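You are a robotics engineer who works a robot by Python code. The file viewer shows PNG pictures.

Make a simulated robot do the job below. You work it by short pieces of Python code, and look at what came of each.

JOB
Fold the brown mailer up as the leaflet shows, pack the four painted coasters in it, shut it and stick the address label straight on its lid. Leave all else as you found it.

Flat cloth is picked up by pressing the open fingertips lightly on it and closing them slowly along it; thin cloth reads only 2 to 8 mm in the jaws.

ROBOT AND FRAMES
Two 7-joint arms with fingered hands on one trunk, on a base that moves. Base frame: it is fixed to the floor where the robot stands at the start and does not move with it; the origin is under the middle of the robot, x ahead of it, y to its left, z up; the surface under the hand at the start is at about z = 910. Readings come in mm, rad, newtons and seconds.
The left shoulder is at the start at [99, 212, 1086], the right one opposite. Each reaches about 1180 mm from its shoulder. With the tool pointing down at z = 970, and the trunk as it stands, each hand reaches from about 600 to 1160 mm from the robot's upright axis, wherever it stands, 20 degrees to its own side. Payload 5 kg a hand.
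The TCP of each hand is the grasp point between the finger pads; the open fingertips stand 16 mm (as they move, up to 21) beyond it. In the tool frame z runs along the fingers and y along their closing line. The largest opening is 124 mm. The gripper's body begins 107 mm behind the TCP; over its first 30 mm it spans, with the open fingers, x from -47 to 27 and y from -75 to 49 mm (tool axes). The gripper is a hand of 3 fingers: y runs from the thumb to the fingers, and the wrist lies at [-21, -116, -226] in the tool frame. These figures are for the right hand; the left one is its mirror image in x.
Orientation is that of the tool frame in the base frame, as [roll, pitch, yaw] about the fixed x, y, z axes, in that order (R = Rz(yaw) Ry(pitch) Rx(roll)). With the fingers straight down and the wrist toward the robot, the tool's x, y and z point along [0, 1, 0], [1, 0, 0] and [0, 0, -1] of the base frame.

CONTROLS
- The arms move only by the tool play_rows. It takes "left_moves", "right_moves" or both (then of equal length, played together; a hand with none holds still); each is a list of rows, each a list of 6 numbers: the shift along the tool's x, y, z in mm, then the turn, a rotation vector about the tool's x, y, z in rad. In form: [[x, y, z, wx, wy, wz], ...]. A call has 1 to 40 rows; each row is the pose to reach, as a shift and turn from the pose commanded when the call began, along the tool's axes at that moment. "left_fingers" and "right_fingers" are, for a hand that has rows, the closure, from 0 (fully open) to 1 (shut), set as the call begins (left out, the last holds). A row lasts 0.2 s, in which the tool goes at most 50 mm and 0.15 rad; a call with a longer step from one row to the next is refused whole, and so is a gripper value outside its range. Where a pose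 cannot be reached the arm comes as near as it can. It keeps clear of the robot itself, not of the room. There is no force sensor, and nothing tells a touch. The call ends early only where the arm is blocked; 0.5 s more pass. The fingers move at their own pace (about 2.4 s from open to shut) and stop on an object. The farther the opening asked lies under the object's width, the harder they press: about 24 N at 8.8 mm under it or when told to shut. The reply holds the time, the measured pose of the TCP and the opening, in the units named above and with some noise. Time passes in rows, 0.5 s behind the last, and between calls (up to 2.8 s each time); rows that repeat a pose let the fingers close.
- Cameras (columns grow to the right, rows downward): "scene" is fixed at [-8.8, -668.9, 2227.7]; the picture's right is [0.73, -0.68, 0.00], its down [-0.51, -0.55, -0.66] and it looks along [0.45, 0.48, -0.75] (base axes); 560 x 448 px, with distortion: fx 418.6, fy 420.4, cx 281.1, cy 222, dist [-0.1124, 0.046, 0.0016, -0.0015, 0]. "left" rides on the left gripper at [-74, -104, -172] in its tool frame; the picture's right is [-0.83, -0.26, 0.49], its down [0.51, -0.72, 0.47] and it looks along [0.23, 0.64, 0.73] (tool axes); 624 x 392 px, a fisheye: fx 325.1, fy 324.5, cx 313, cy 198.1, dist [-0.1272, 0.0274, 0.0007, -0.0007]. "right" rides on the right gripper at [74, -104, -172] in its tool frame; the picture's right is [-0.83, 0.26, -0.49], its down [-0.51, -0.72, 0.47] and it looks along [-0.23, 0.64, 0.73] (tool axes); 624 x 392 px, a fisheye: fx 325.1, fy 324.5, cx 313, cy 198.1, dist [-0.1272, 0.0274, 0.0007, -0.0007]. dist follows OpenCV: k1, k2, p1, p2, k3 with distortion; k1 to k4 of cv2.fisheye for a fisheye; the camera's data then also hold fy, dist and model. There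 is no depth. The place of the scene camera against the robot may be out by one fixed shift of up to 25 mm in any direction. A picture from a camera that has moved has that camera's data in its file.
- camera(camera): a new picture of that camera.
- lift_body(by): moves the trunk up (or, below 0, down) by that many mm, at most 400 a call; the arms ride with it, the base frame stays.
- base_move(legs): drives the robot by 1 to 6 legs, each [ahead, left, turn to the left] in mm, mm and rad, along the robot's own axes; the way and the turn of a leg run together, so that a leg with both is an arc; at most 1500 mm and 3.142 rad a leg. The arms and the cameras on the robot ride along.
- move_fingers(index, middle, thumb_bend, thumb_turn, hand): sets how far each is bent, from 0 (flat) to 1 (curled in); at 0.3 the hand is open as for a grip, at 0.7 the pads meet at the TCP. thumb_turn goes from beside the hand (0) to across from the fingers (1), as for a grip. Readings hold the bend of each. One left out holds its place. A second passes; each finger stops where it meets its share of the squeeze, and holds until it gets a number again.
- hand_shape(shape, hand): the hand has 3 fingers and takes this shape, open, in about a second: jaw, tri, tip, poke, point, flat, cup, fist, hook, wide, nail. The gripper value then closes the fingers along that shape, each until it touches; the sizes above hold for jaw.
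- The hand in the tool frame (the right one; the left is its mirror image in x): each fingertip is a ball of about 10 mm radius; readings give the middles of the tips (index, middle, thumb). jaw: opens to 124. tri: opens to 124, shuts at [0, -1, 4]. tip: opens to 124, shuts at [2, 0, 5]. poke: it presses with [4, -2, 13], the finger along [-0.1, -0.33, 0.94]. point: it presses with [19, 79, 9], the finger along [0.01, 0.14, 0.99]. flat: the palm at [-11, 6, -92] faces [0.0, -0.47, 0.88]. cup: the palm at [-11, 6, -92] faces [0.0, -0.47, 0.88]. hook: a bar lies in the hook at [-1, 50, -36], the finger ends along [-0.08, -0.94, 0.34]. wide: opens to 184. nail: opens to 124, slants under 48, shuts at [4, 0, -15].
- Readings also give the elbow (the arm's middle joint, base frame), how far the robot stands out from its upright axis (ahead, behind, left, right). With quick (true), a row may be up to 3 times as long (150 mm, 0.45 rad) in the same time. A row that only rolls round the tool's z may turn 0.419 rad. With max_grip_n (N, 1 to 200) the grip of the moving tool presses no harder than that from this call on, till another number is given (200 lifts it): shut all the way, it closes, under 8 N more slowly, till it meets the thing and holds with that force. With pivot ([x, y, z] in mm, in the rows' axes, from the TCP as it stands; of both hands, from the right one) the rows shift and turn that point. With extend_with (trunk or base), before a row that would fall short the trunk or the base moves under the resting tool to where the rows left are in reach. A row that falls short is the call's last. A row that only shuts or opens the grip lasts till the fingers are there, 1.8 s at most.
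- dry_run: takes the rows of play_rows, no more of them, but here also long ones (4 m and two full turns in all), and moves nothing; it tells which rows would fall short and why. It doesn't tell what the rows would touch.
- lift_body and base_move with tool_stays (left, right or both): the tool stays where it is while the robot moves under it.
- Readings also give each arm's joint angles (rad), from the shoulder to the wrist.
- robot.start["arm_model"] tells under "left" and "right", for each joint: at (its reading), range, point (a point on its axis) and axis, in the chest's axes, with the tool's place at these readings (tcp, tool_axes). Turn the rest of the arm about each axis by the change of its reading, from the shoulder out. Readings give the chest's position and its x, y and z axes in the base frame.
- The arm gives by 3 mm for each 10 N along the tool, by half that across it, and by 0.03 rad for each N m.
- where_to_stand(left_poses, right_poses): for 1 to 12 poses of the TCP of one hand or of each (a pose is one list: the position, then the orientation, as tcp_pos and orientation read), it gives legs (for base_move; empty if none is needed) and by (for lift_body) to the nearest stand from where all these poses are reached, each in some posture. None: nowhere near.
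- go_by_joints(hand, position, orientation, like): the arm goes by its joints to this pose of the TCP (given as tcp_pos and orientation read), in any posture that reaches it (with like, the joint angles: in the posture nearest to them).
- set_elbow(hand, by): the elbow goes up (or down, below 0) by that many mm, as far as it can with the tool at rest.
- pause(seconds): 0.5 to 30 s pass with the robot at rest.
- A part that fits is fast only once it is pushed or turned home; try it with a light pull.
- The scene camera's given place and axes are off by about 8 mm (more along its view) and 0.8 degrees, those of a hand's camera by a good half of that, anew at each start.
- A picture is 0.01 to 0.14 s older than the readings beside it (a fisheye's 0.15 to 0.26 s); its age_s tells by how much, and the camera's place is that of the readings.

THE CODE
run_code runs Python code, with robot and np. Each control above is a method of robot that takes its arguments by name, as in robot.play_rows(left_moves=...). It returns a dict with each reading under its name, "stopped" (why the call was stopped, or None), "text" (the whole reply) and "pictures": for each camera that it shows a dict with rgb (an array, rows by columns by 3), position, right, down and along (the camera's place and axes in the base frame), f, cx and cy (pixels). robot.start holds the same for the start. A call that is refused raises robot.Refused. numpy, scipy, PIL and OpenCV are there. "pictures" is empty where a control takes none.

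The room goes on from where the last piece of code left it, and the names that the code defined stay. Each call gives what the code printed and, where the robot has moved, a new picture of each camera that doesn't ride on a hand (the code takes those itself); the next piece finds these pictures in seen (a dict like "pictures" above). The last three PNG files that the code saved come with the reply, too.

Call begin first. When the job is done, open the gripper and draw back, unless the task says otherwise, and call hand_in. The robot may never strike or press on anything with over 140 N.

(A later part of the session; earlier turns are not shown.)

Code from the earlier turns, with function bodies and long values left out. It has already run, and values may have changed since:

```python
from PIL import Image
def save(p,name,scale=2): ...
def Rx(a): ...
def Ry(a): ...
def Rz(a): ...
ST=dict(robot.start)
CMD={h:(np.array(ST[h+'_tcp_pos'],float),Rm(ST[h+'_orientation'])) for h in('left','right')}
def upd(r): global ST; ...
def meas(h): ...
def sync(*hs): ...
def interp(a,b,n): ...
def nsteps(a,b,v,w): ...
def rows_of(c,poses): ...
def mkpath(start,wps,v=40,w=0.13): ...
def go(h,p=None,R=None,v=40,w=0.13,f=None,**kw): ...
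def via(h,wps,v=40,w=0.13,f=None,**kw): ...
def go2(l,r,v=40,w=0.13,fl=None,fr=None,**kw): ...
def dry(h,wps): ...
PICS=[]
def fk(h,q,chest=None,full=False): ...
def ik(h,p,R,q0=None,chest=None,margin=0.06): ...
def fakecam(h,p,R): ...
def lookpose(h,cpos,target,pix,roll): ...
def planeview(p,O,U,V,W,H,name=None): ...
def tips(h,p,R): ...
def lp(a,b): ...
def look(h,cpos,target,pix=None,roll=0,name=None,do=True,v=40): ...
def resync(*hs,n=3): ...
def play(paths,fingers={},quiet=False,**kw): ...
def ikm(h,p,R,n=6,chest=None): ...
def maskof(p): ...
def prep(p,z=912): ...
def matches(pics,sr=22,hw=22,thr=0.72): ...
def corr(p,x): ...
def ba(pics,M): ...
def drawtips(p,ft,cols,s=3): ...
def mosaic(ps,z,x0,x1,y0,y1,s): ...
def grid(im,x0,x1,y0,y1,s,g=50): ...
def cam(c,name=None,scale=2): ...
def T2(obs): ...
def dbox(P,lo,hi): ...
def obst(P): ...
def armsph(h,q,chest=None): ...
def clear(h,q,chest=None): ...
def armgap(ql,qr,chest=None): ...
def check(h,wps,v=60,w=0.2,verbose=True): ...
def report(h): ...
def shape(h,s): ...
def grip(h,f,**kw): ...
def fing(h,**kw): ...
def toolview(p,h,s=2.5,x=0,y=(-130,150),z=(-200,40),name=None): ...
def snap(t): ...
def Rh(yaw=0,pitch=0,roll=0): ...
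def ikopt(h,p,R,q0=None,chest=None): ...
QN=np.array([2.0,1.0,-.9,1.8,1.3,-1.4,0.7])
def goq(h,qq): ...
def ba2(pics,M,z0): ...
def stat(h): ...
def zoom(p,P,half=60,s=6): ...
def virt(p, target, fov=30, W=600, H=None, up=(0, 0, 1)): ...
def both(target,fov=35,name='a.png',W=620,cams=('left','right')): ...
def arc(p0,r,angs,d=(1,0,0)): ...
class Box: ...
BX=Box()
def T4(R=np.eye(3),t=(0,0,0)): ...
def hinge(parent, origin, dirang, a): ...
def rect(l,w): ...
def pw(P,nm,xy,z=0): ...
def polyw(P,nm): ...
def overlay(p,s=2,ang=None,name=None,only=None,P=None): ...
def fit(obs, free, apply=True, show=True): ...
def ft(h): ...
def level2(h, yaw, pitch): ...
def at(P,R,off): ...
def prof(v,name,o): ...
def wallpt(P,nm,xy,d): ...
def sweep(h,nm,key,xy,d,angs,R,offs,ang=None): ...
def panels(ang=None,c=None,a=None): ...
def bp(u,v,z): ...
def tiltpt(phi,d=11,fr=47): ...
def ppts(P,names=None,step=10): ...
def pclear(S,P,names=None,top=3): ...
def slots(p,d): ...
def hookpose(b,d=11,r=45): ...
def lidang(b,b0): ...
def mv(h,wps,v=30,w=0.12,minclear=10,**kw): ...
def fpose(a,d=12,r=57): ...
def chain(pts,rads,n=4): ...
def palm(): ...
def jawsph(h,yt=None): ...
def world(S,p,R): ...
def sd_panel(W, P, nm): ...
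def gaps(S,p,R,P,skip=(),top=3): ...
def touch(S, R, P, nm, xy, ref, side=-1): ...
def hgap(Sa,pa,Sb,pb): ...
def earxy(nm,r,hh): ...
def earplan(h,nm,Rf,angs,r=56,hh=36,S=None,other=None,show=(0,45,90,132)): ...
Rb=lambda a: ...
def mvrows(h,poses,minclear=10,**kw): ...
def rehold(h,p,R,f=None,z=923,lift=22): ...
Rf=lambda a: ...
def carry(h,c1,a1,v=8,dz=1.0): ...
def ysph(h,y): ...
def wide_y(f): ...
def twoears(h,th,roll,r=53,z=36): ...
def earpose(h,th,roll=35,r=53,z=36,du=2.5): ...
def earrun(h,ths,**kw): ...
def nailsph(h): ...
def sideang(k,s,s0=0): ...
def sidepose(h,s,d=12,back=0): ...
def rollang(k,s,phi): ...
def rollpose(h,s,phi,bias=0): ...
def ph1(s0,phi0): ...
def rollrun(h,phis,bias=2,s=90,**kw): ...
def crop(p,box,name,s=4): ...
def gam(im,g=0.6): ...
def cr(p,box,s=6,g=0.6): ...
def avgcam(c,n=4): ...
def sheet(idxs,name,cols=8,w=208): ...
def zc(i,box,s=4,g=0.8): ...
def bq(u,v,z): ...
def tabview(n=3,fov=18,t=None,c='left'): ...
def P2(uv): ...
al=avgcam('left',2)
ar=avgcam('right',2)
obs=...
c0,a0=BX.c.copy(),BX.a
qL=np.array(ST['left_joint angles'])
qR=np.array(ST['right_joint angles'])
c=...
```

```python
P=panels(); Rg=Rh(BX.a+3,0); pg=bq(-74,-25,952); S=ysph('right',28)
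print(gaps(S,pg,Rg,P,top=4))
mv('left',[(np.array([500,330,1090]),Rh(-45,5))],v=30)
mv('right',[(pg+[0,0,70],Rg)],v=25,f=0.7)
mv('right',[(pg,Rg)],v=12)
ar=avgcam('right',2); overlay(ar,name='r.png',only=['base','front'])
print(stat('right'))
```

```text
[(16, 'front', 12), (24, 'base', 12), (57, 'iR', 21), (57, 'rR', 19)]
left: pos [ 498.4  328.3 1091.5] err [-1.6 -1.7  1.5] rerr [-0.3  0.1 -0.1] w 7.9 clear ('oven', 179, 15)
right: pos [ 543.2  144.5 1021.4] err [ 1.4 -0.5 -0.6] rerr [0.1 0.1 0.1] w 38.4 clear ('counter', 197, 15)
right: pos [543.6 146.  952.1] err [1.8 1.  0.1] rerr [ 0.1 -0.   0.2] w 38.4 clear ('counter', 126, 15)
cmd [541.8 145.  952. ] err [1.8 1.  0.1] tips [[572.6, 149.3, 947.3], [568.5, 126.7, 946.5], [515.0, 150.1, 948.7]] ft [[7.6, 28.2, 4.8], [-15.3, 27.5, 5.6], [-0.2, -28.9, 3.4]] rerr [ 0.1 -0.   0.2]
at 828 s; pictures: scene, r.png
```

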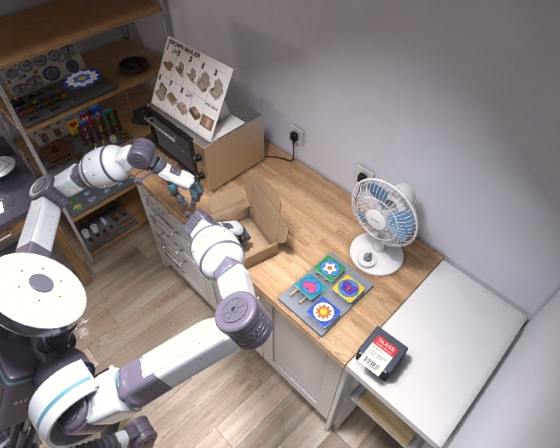

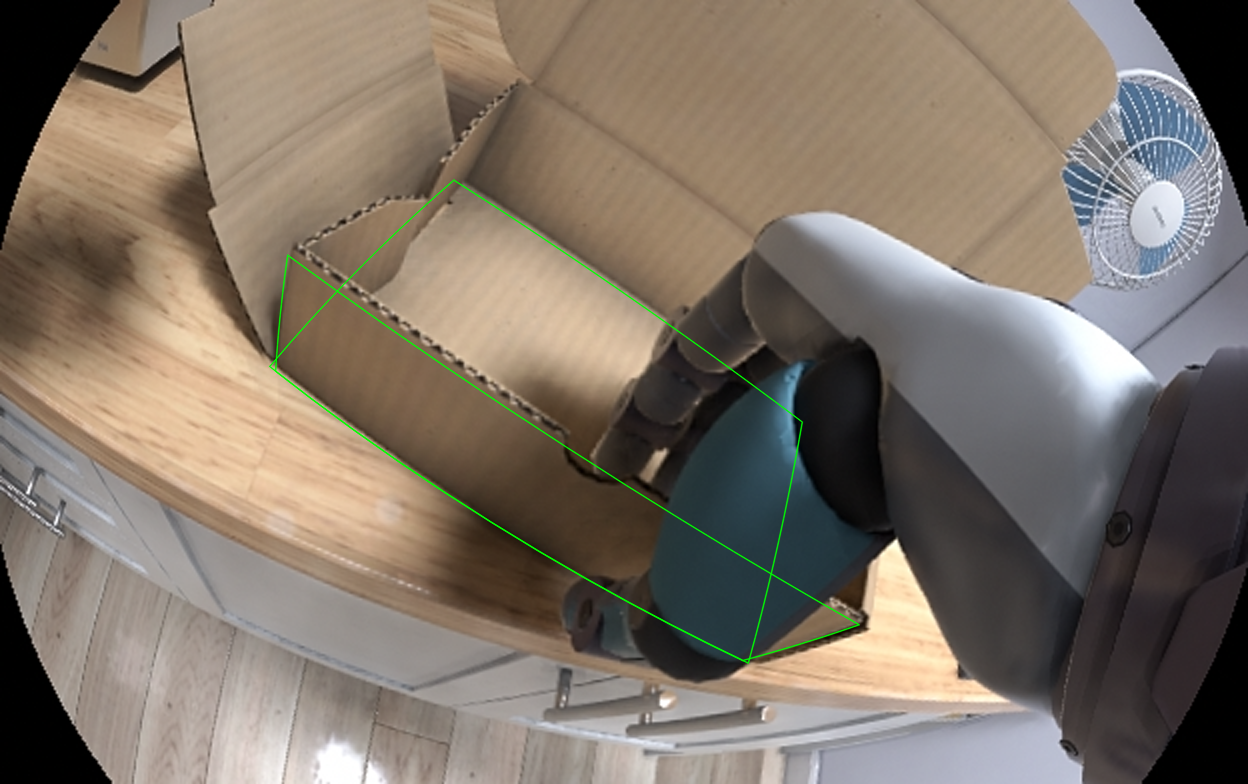

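```python
grip('right',1.0,max_grip_n=15)
carry('right',(610,62),10,v=6,dz=0.5)
print(stat('right'))
ar=avgcam('right',2); overlay(ar,name='r.png',only=['base','front','back'])
```

```text
right grip 1.0 [0.7, 0.71, 0.69, 1.0] [[8.6, 6.6, 4.4], [-15.4, 7.7, 4.2], [-0.7, -12.2, 2.9]] 0.0
right: pos [543.5  21.3 952.3] err [ 2.  -3.2  0.3] rerr [-0.1  0.  -0.2] w 0.0 clear ('counter', 126, 15)
cmd [541.5  24.5 952. ] err [ 2.  -3.2  0.3] tips [[546.6, 31.0, 947.5], [554.4, 8.0, 948.1], [530.6, 18.2, 949.0]] ft [[8.8, 5.2, 4.8], [-15.4, 7.7, 4.2], [-0.1, -13.3, 3.3]] rerr [-0.1  0.  -0.2]
at 834 s; pictures: scene, r.png
```

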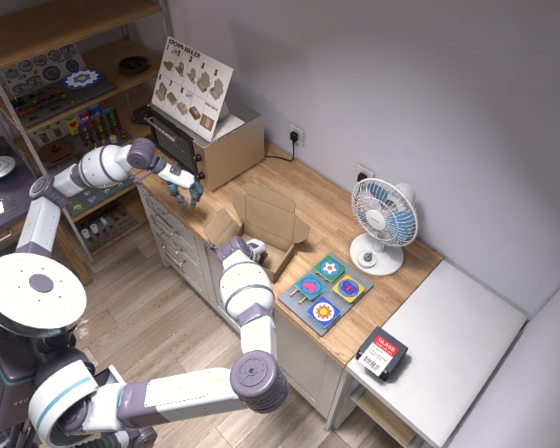

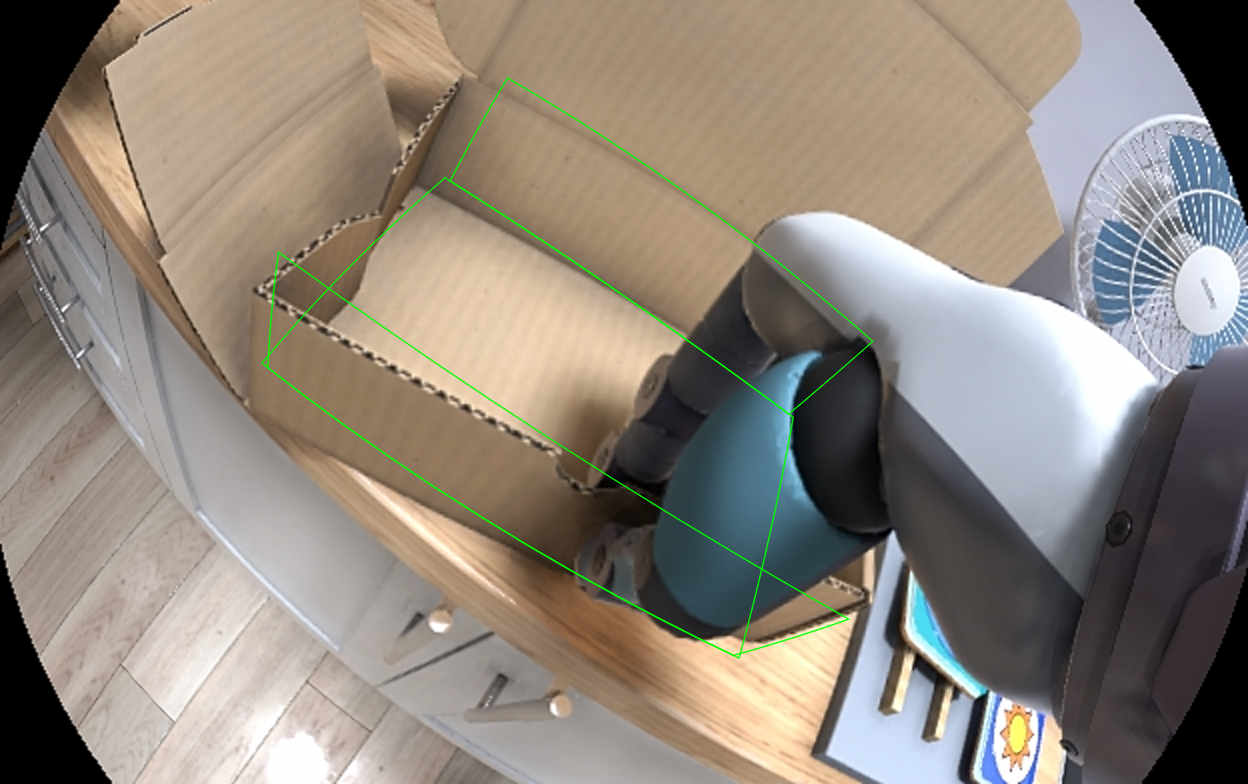

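```python
carry('right',(620,62),6,v=4,dz=0)
grip('right',0.7,max_grip_n=24)
c=CMD['right'][0]
mv('right',[(np.r_[c[:2],1020],None if False else CMD['right'][1])],v=15)
mv('right',[(np.array([590,-70,1050]),Rh(70,5))],v=25)
mv('left',[(np.array([540,190,1100]),Rh(-40,5))],v=30)
al=avgcam('left',2); ar=avgcam('right',2)
overlay(al,name='l.png',only=['base']); overlay(ar,name='r.png',only=['base'])
```

```text
right: pos [549.2  26.2 951.4] err [ 0.2 -3.2 -0.6] rerr [-0.   0.1  0. ] w 0.0 clear ('counter', 127, 15)
right grip 0.7 [0.58, 0.58, 0.58, 1.0] [[9.5, 26.8, 5.4], [-16.3, 27.9, 5.8], [0.2, -30.0, 2.9]] 37.2
right: pos [ 548.5   27.9 1020.9] err [-0.5 -1.5  0.9] rerr [-0.   0.1  0. ] w 37.1 clear ('counter', 195, 15)
right: pos [ 590.1  -71.6 1049.3] err [ 0.1 -1.6 -0.7] rerr [ 0.1 -0.4  0.1] w 37.1 clear ('coasters', 184, 15)
left: pos [ 540.4  188.1 1102.7] err [ 0.4 -1.9  2.7] rerr [ 0.2  0.1 -0. ] w 7.9 clear ('oven', 226, 9)
at 842 s; pictures: scene, l.png, r.png
```

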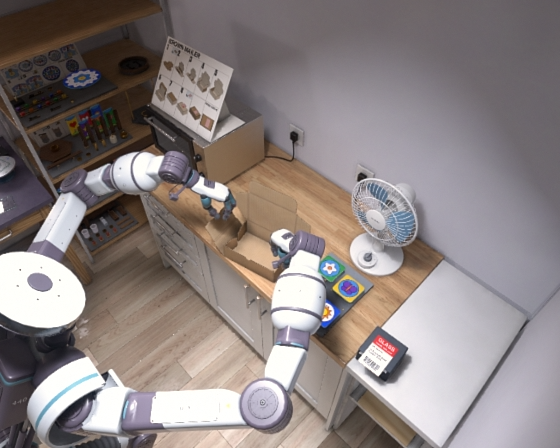

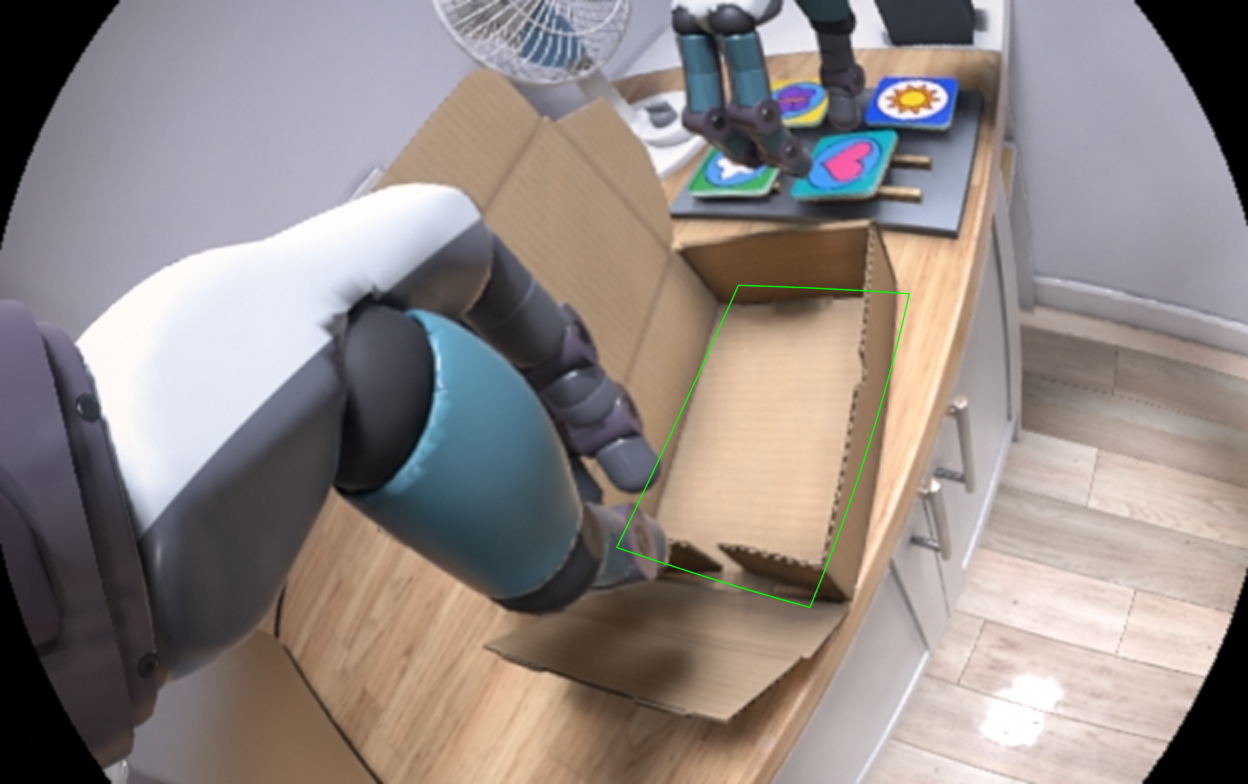

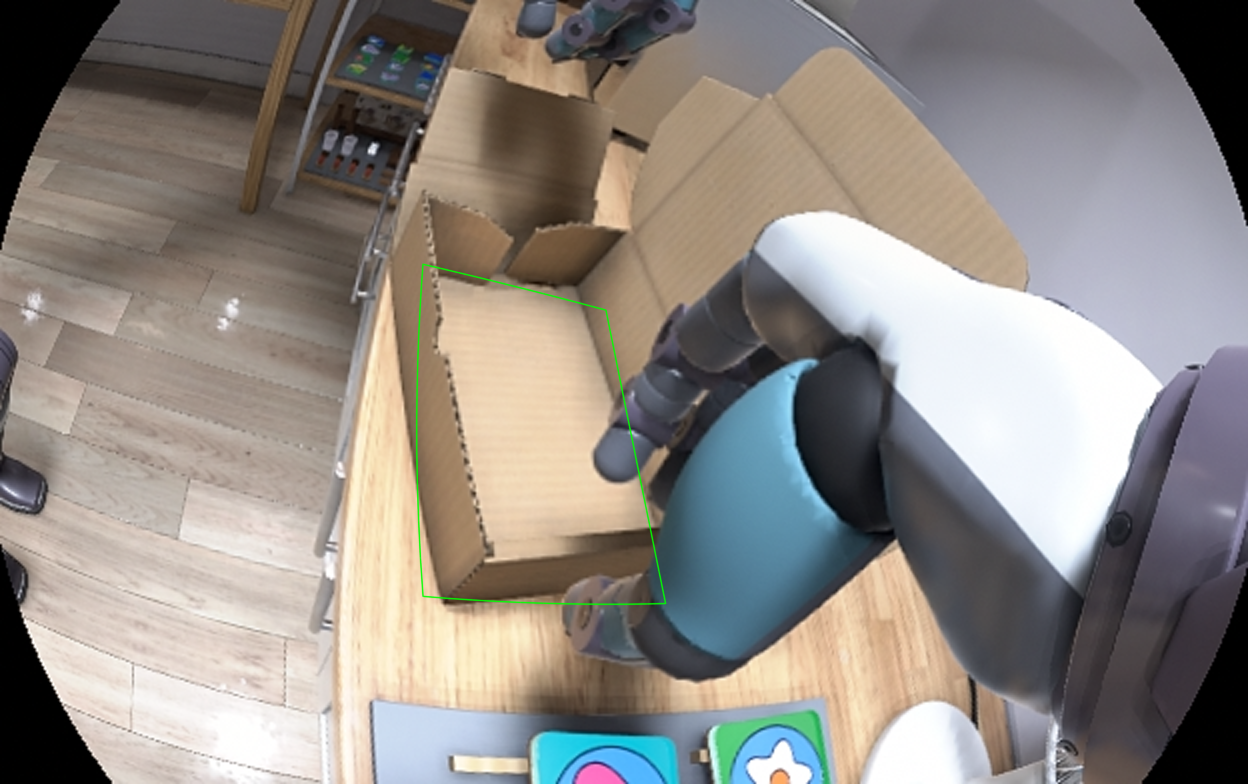

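```python
obs=[(ar,'base',(-75,-117),(443,601)),(ar,'base',(72.5,111),(578,287)),(ar,'front',(67.5,-112),(425,192)),(ar,'back',(67.5,112),(628,231)),
     (ar,'lid',(144.5,104),(771,96)),(ar,'iL',(65.5,-68.5),(612,110)),(ar,'iL',(65.5,68.5),(449,68)),(ar,'sR',(68.5,-73.5),(485,560)),
     (al,'base',(-75,-117),(896,283)),(al,'front',(67.5,-112),(822,569)),(al,'base',(-75,113),(851,600)),(al,'lid',(144.5,-104),(544,117)),(al,'iL',(65.5,-68.5),(485,646)),(al,'iL',(65.5,68.5),(726,722))]
fit(obs,['x','y','a','front','back','lid','sL','rL'])
overlay(al,name='l.png'); overlay(ar,name='r.png')
qL=np.array(ST['left_joint angles']); qR=np.array(ST['right_joint angles'])
q=qL.copy(); ph=bq(8,-42,925); Rhh=Rh(BX.a+70,1); qr,er=ikopt('right',ph,Rhh,qR); Sr=ysph('right',26.5)
print('hold',er,clear('right',qr),gaps(Sr,ph+[0,0,5],Rhh,panels(),skip=('base',)))
s0=BX.ang['sL']; phi0=s0+BX.ang['rL']+BX.ang['iL']
for s,phi in ph1(s0,phi0)[::3]+[(90,x) for x in (172,190,210,230,250,270)]:
    p,R,f,S,P=rollpose('left',s,phi,2); q,e=ik('left',p,R,q,margin=0.02); print(round(s),round(phi),p.round(),round(e),clear('left',q),armgap(q,qr),hgap(S,(p,R),Sr,(ph,Rhh)),gaps(S,p,R,P,top=4))
```

```text
{'x': 611.6, 'y': 67.9, 'a': 14.6, 'front': 91.0, 'back': 83.8, 'lid': 0.3, 'sL': 51.3, 'rL': 5.4} res [-0.8  2.5 -2.4  1.6 -0.7 -0.4 -0.   0.1 -1.   0.9  1.5  1.9 -0.2  0.4  2.  -0.6  1.   2.3 -0.5 -1.2  0.7  1.8  0.3  1.5 -1.2  0.6  0.1  0. ]
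hold 0.0024225025754066654 ('coasters', 88, 8) [(14, 'iR', 30), (14, 'rR', 30), (20, 'sR', 30)]
51 60 [550. 293. 972.] 0 ('oven', 76, 12) 312 179 [(0, 'iL', 19), (32, 'rL', 12), (38, 'sL', 12), (76, 'dustL', 18)]
59 71 [554. 275. 989.] 0 ('oven', 72, 11) 294 159 [(0, 'iL', 20), (30, 'rL', 12), (37, 'sL', 12), (67, 'dustL', 20)]
66 82 [ 559.  256. 1002.] 0 ('oven', 67, 11) 276 139 [(0, 'iL', 21), (31, 'rL', 12), (38, 'sL', 12), (62, 'dustL', 23)]
74 93 [ 564.  238. 1010.] 0 ('oven', 66, 11) 259 121 [(0, 'iL', 12), (33, 'rL', 12), (40, 'sL', 12), (55, 'eBL', 25)]
81 103 [ 568.  221. 1014.] 0 ('oven', 67, 11) 242 103 [(0, 'iL', 12), (35, 'rL', 12), (42, 'sL', 12), (50, 'eBL', 25)]
89 111 [ 572.  205. 1015.] 0 ('oven', 70, 11) 226 87 [(0, 'iL', 12), (35, 'rL', 12), (42, 'sL', 12), (47, 'eBL', 25)]
90 120 [ 575.  196. 1013.] 0 ('oven', 73, 11) 216 77 [(0, 'iL', 12), (35, 'rL', 12), (37, 'sL', 38), (45, 'eBL', 25)]
90 132 [ 577.  187. 1010.] 0 ('oven', 77, 11) 206 67 [(0, 'iL', 12), (27, 'rL', 38), (27, 'sL', 38), (43, 'eBL', 25)]
90 144 [ 580.  178. 1004.] 0 ('oven', 80, 11) 196 59 [(0, 'iL', 12), (17, 'rL', 38), (17, 'sL', 38), (33, 'eFL', 38)]
90 156 [582. 171. 996.] 0 ('oven', 84, 11) 188 51 [(0, 'iL', 12), (9, 'sL', 38), (10, 'rL', 38), (24, 'eFL', 38)]
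90 168 [583. 164. 987.] 0 ('oven', 87, 11) 180 46 [(0, 'iL', 12), (3, 'sL', 38), (8, 'rL', 38), (16, 'eFL', 38)]
90 172 [584. 161. 982.] 0 ('oven', 89, 11) 177 43 [(-2, 'iL', 12), (-2, 'sL', 38), (8, 'rL', 36), (11, 'eFL', 38)]
90 190 [585. 158. 974.] 0 ('oven', 111, 11) 152 33 [(-2, 'iL', 12), (-2, 'sL', 38), (6, 'rL', 36), (11, 'eFL', 38)]
90 210 [585. 158. 965.] 0 ('oven', 122, 9) 123 21 [(-2, 'iL', 12), (-2, 'sL', 38), (2, 'rL', 35), (11, 'eFL', 38)]
90 230 [583. 162. 958.] 0 ('oven', 131, 9) 109 20 [(-2, 'iL', 12), (-2, 'sL', 38), (1, 'rL', 34), (11, 'eFL', 38)]
90 250 [582. 168. 955.] 0 ('counter', 129, 15) 107 23 [(-2, 'sL', 38), (-1, 'iL', 12), (2, 'rL', 34), (5, 'eBL', 25)]
90 270 [580. 174. 954.] 0 ('oven', 126, 9) 121 35 [(-6, 'eBL', 25), (-5, 'eFL', 12), (-2, 'sL', 38), (0, 'iL', 12)]
at 842 s; pictures: l.png, r.png
```

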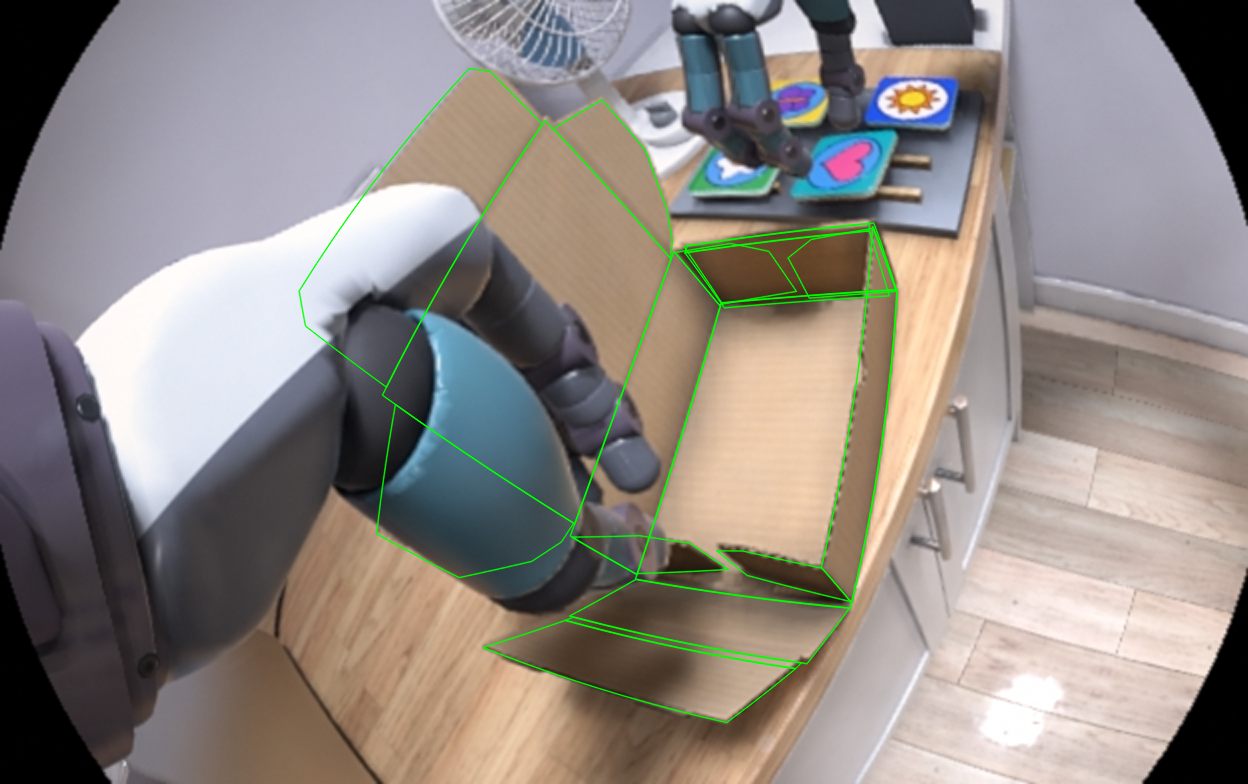

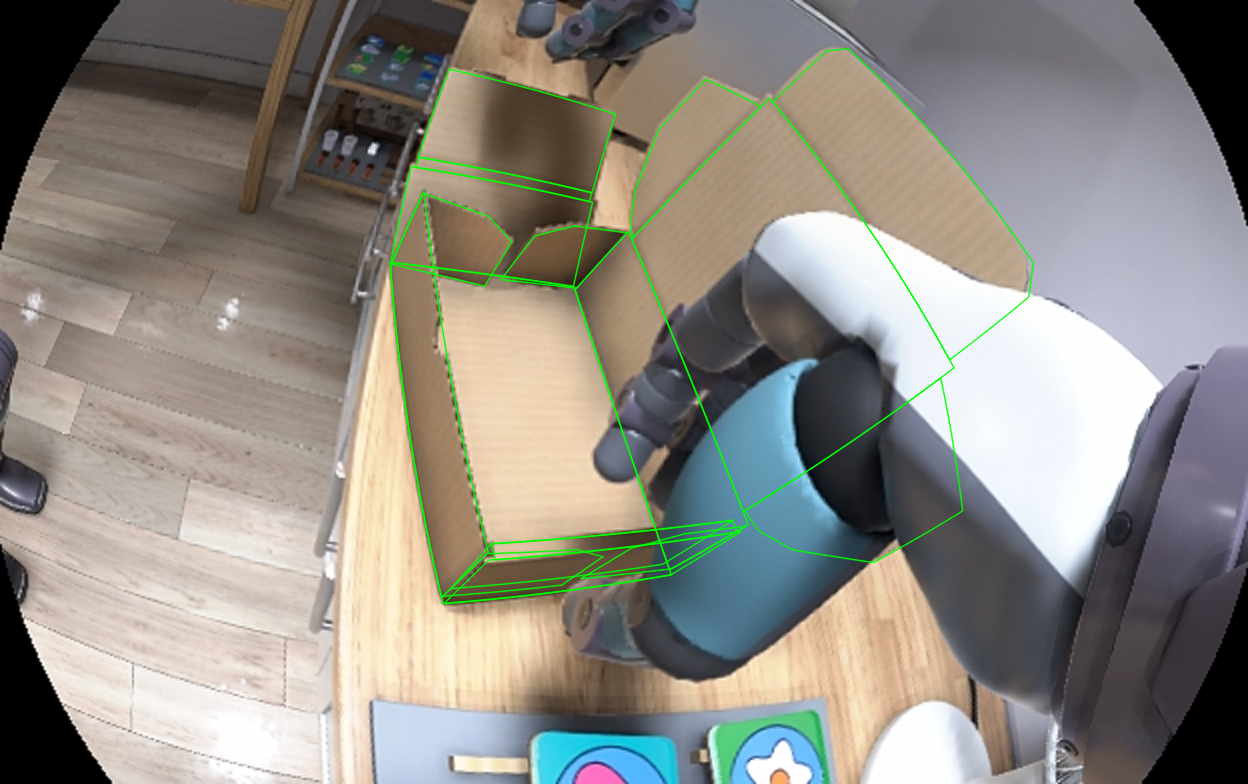

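```python
p1,R1,f1,S1,P1=rollpose('left',s0,phi0)
n=-P1['iL'][0][:3,2]; pre=p1+n*18
mid=np.array([535,345,1080.])
print(pre, gaps(S1,pre,R1,P1), gaps(S1,mid,R1,P1), gaps(S1,(mid+pre)/2,R1,P1))
for t in np.linspace(0,1,6): print(gaps(S1,mid+(pre-mid)*t,R1,P1,top=1),end=' ')
mv('left',[(np.array([520,300,1120.]),Rh(-60,20)),(mid,R1)],v=30,f=f1)
mv('right',[(bq(8,-42,1030),Rhh)],v=25,f=0.72)
mv('right',[(bq(8,-42,936),Rhh)],v=15); go('right',bq(8,-42,920),v=3); print(stat('right'))
mv('left',[(np.r_[pre[:2]+Rz(BX.a)[:2,1]*25,pre[2]+10],R1),(pre,R1)],v=15)
al=avgcam('left',1); ar=avgcam('right',1)
overlay(al,name='l.png',only=['base','iL','sL']); overlay(ar,name='r.png',only=['base','iL','sL'])
```

```text
[545.73  307.804 962.569] [(17, 'iL', 18), (44, 'rL', 12), (49, 'sL', 12)] [(81, 'iL', 12), (111, 'dustL', 25), (146, 'rL', 12)] [(31, 'iL', 12), (89, 'rL', 12), (93, 'dustL', 25)]
[(81, 'iL', 12)] [(59, 'iL', 12)] [(39, 'iL', 12)] [(25, 'iL', 12)] [(19, 'iL', 21)] [(17, 'iL', 18)] left: pos [ 534.8  343.2 1082.2] err [-0.2 -1.8  2.2] rerr [-0.5 -0.2  0.1] w 51.9 clear ('oven', 91, 12)
right: pos [ 632.4   25.6 1030.7] err [ 2.4 -3.7  0.7] rerr [0.  0.3 0.1] w 34.9 clear ('fan', 142, 11)
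right: pos [631.3  28.5 936.4] err [ 1.3 -0.8  0.4] rerr [0.  0.2 0.1] w 34.9 clear ('counter', 109, 15)
right: pos [630.9  28.  930.7] err [ 0.9 -1.3 10.7] rerr [-0.6 -0.1  0.1] w 34.9 clear ('counter', 102, 15)
cmd [630.   29.3 920. ] err [ 0.9 -1.3 10.7] tips [[624.6, 55.1, 926.7], [648.7, 53.6, 926.2], [628.6, 0.3, 926.1]] ft [[8.8, 26.4, 4.2], [-15.4, 27.1, 4.7], [-0.2, -27.8, 4.4]] rerr [-0.6 -0.1  0.1]
left: pos [543.9 306.3 964. ] err [-1.8 -1.5  1.4] rerr [-0.4 -0.1 -0. ] w 51.9 clear ('oven', 79, 12)
at 852 s; pictures: scene, l.png, r.png
```

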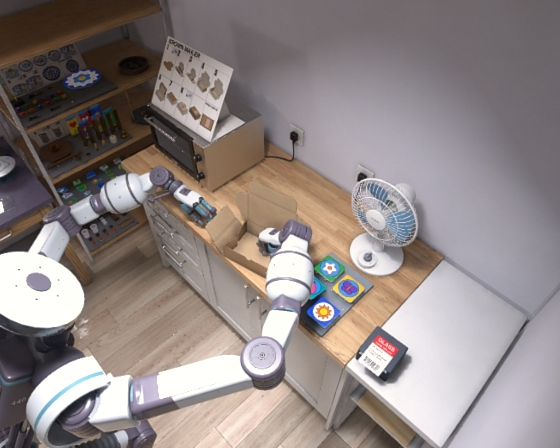

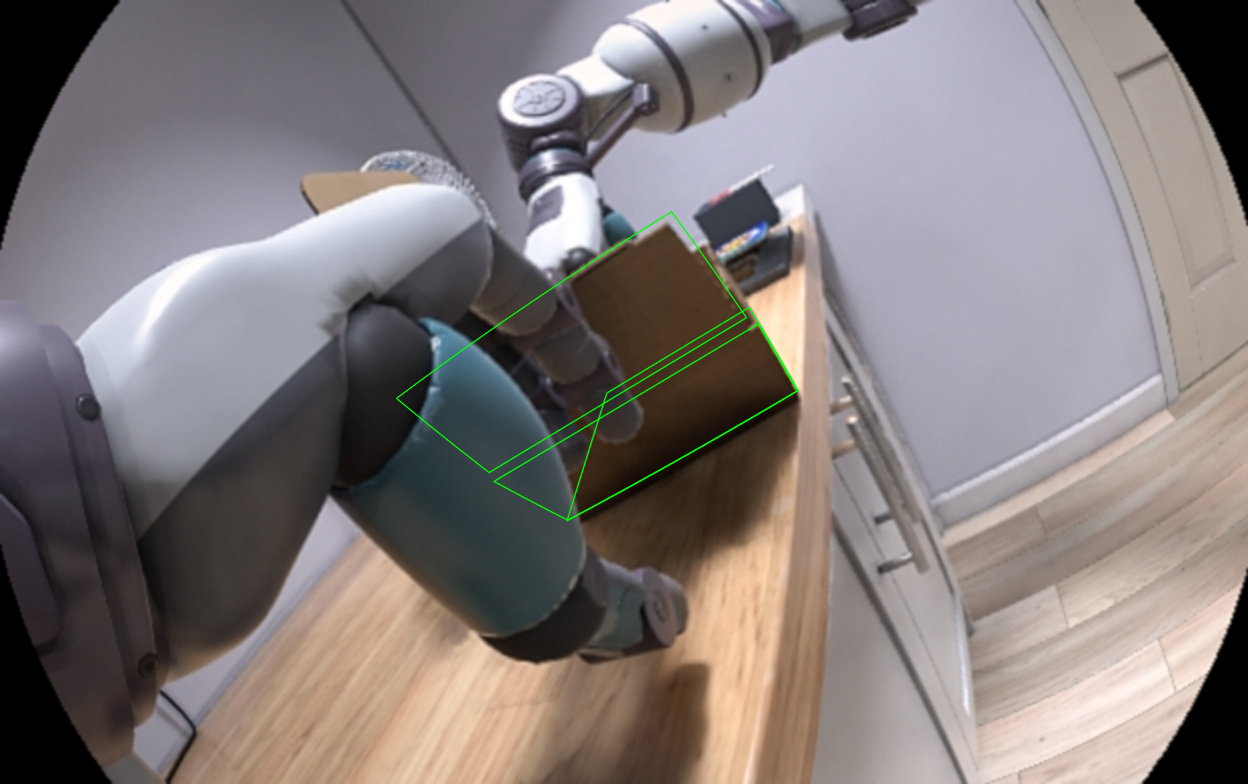

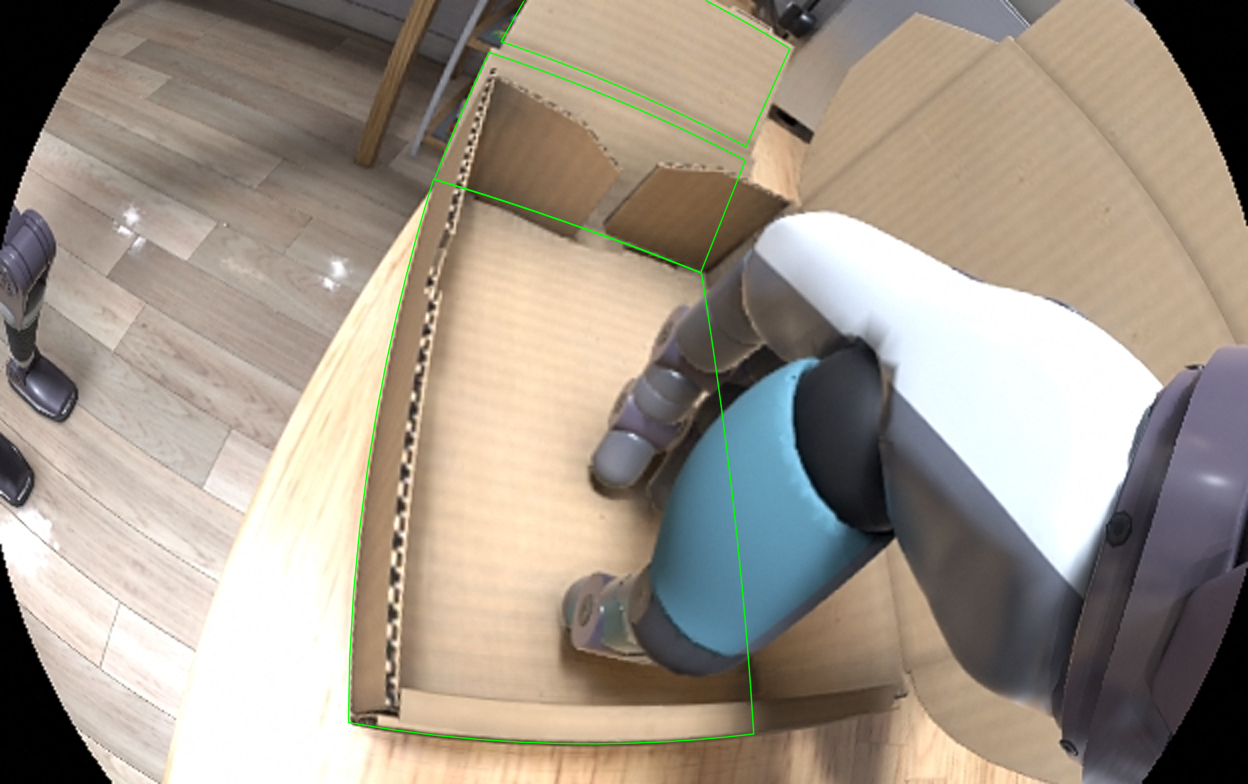

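```python
poses=interp(CMD['left'],(p1,R1),4)
for s,phi in ph1(s0,phi0)[1:]:
    p,R,f,S,P=rollpose('left',s,phi); poses+=interp(poses[-1],(p,R),max(1,nsteps(poses[-1],(p,R),5,0.05)))
print(len(poses))
k=len(poses)*2//3
mvrows('left',poses[:k])
ar=avgcam('right',1); overlay(ar,name='r1.png',only=['base'])
mvrows('left',poses[k:])
al=avgcam('left',1); ar=avgcam('right',1); an=rollang('L',90,168)
overlay(al,ang=an,name='l.png',only=['base','iL','sL']); overlay(ar,ang=an,name='r.png',only=['base','iL','sL'])
```

```text
49
left: pos [ 571.1  210.4 1016.5] err [ 0.  -0.1  1.6] rerr [-0.4 -0.1 -0. ] w 53.6 clear ('oven', 71, 11)
left: pos [581.9 162.6 989.7] err [-1.2 -1.8  2.5] rerr [-0.3 -0.1  0.1] w 52.8 clear ('oven', 88, 11)
at 863 s; pictures: scene, r1.png, l.png, r.png
```

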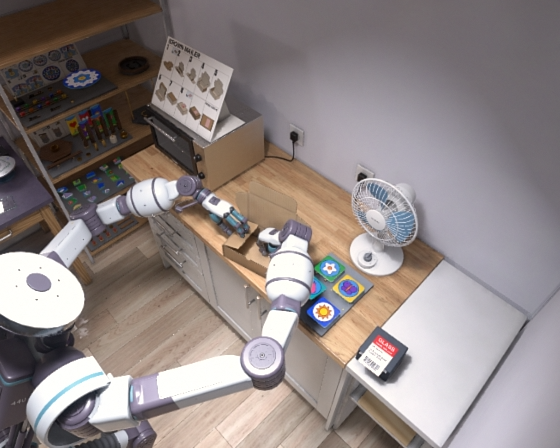

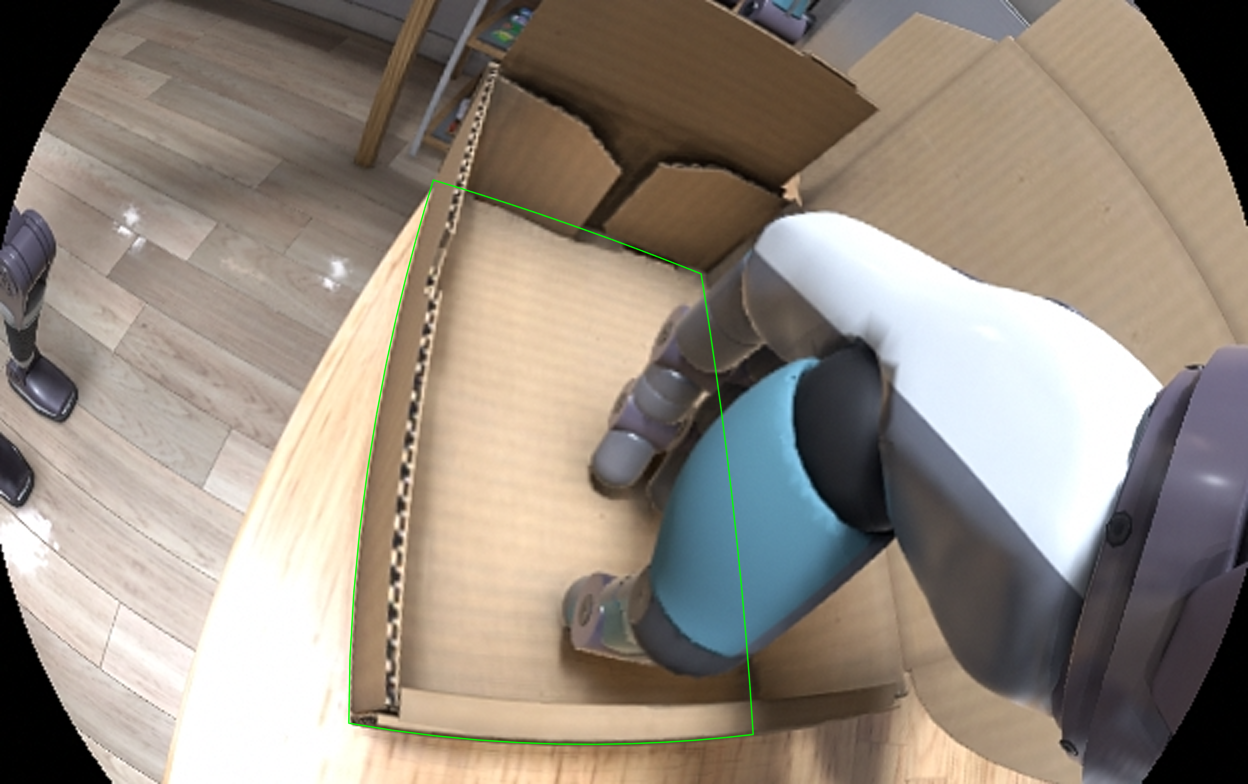

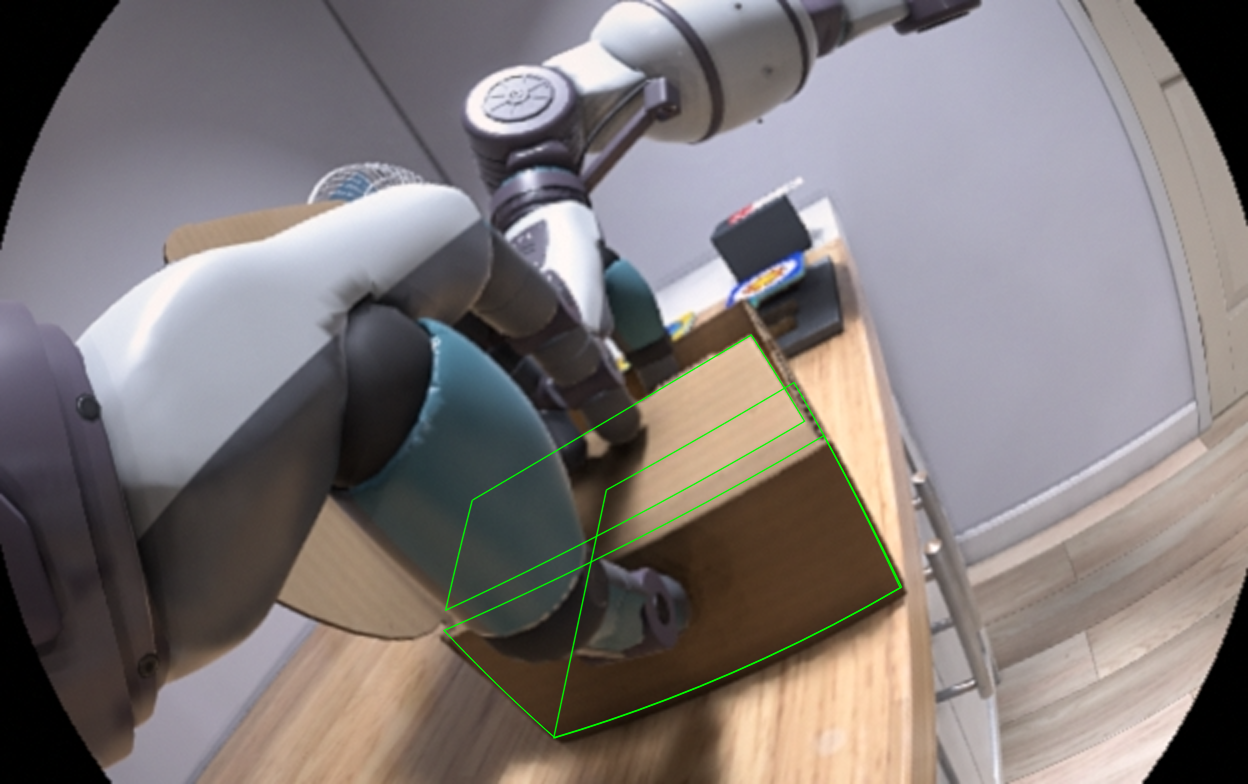

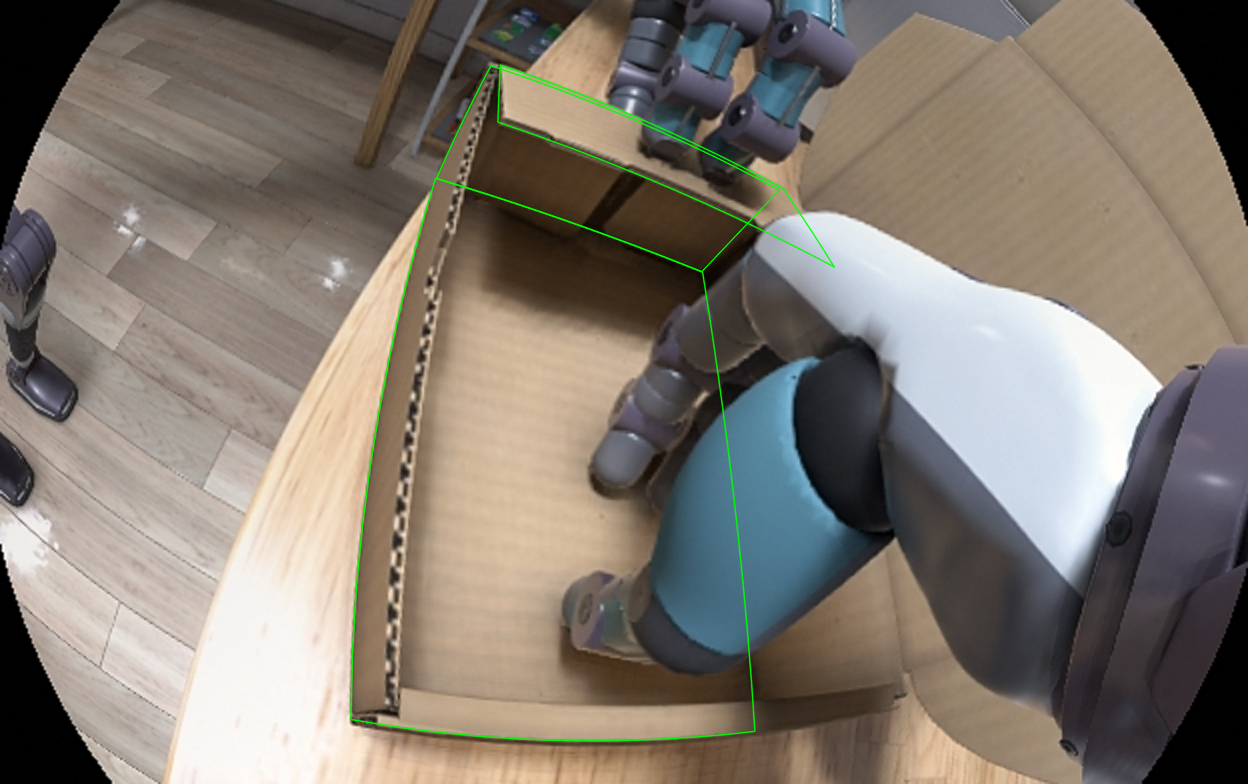

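```python
rollrun('left',[172],bias=0)
rollrun('left',[178,184,190,196,202,208,214,220],bias=0.5)
ar=avgcam('right',1); r1=zc(ar,(200,10,420,170),3,0.7)
rollrun('left',[226,232,238,244,250,254,258,262,266,270],bias=0.5)
grip('left',1.0); print(stat('left'))
ar=avgcam('right',2); r2=zc(ar,(200,10,420,170),3,0.7)
Image.fromarray(np.hstack([r1,r2])).save('r.png')
al=avgcam('left',1); overlay(al,ang=rollang('L',90,270),name='l.png',only=['base','rL','sL'])
```

```text
left: pos [582.7 160.6 985. ] err [-0.9 -0.9  3. ] rerr [-0.1 -0.3  0.3] w 53.8 clear ('oven', 91, 11)
left: pos [583.5 160.1 963.7] err [-0.4 -0.2  2.7] rerr [ 0.1 -0.3 -0.1] w 40.5 clear ('oven', 129, 9)
left: pos [579.2 173.2 956.3] err [-1.1 -1.1  2.6] rerr [0.1 0.  0.3] w 14.0 clear ('oven', 127, 9)
left grip 1.0 [0.7, 0.7, 0.67, 1.0] [[-8.1, 10.8, 3.0], [15.1, 12.6, 2.2], [0.1, -11.9, 1.4]] 12.6
cmd [580.3 174.3 953.7] err [-1.7 -0.2  1.4] tips [[573.6, 161.6, 951.9], [596.4, 165.9, 952.7], [575.6, 185.6, 953.9]] ft [[-8.1, 10.8, 3.0], [15.1, 12.6, 2.2], [0.1, -11.9, 1.4]] rerr [ 0.1 -0.   0.4]
at 882 s; pictures: scene, r.png, l.png
```

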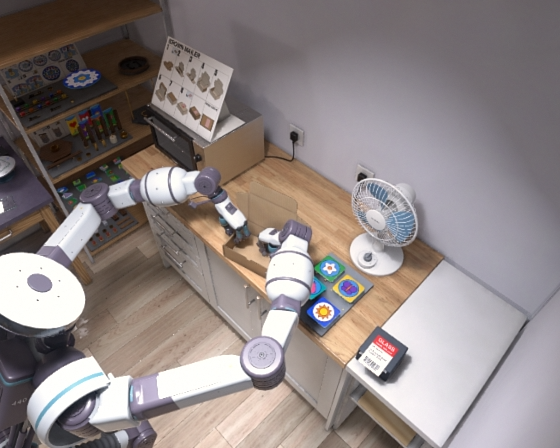

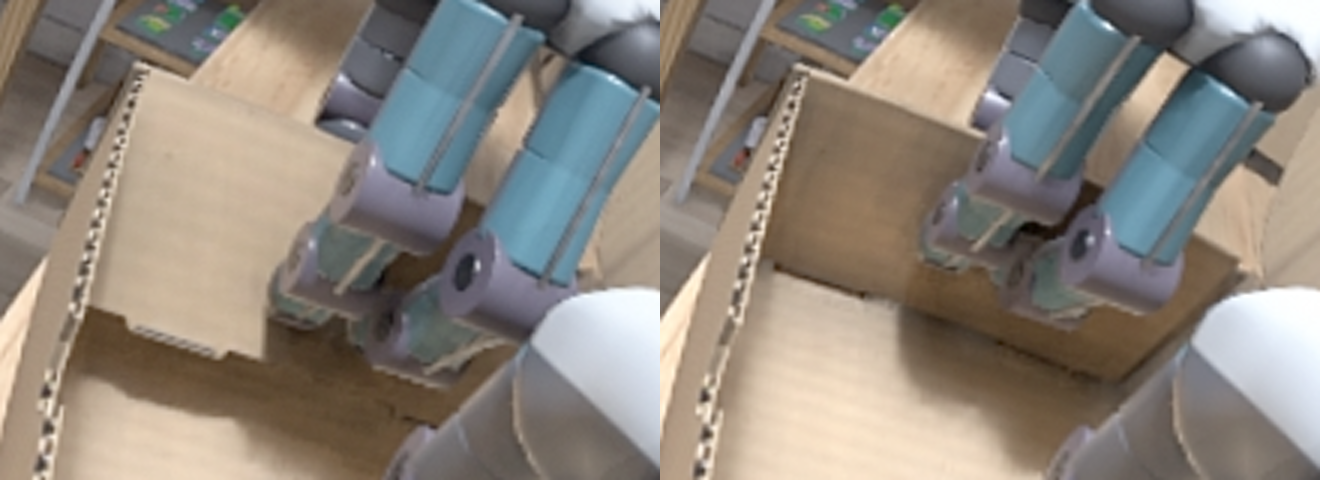

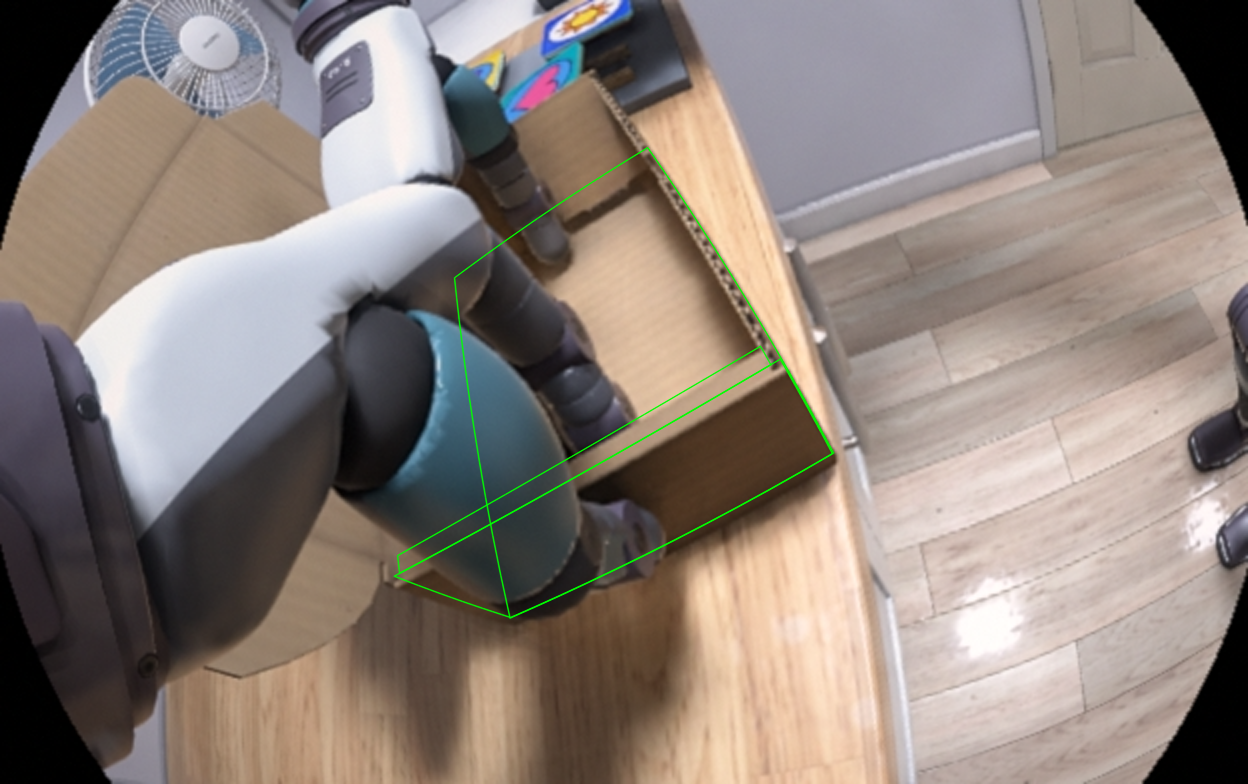

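```python
overlay(ar,name='r.png',only=['base']); 
print([ (i,p['cam']) for i,p in enumerate(PICS)][-6:])
save(PICS[-4],'r0.png')
```

```text
[(282, 'left'), (283, 'right'), (284, 'right'), (285, 'right'), (286, 'right'), (287, 'left')]
at 882 s; pictures: r.png, r0.png
```

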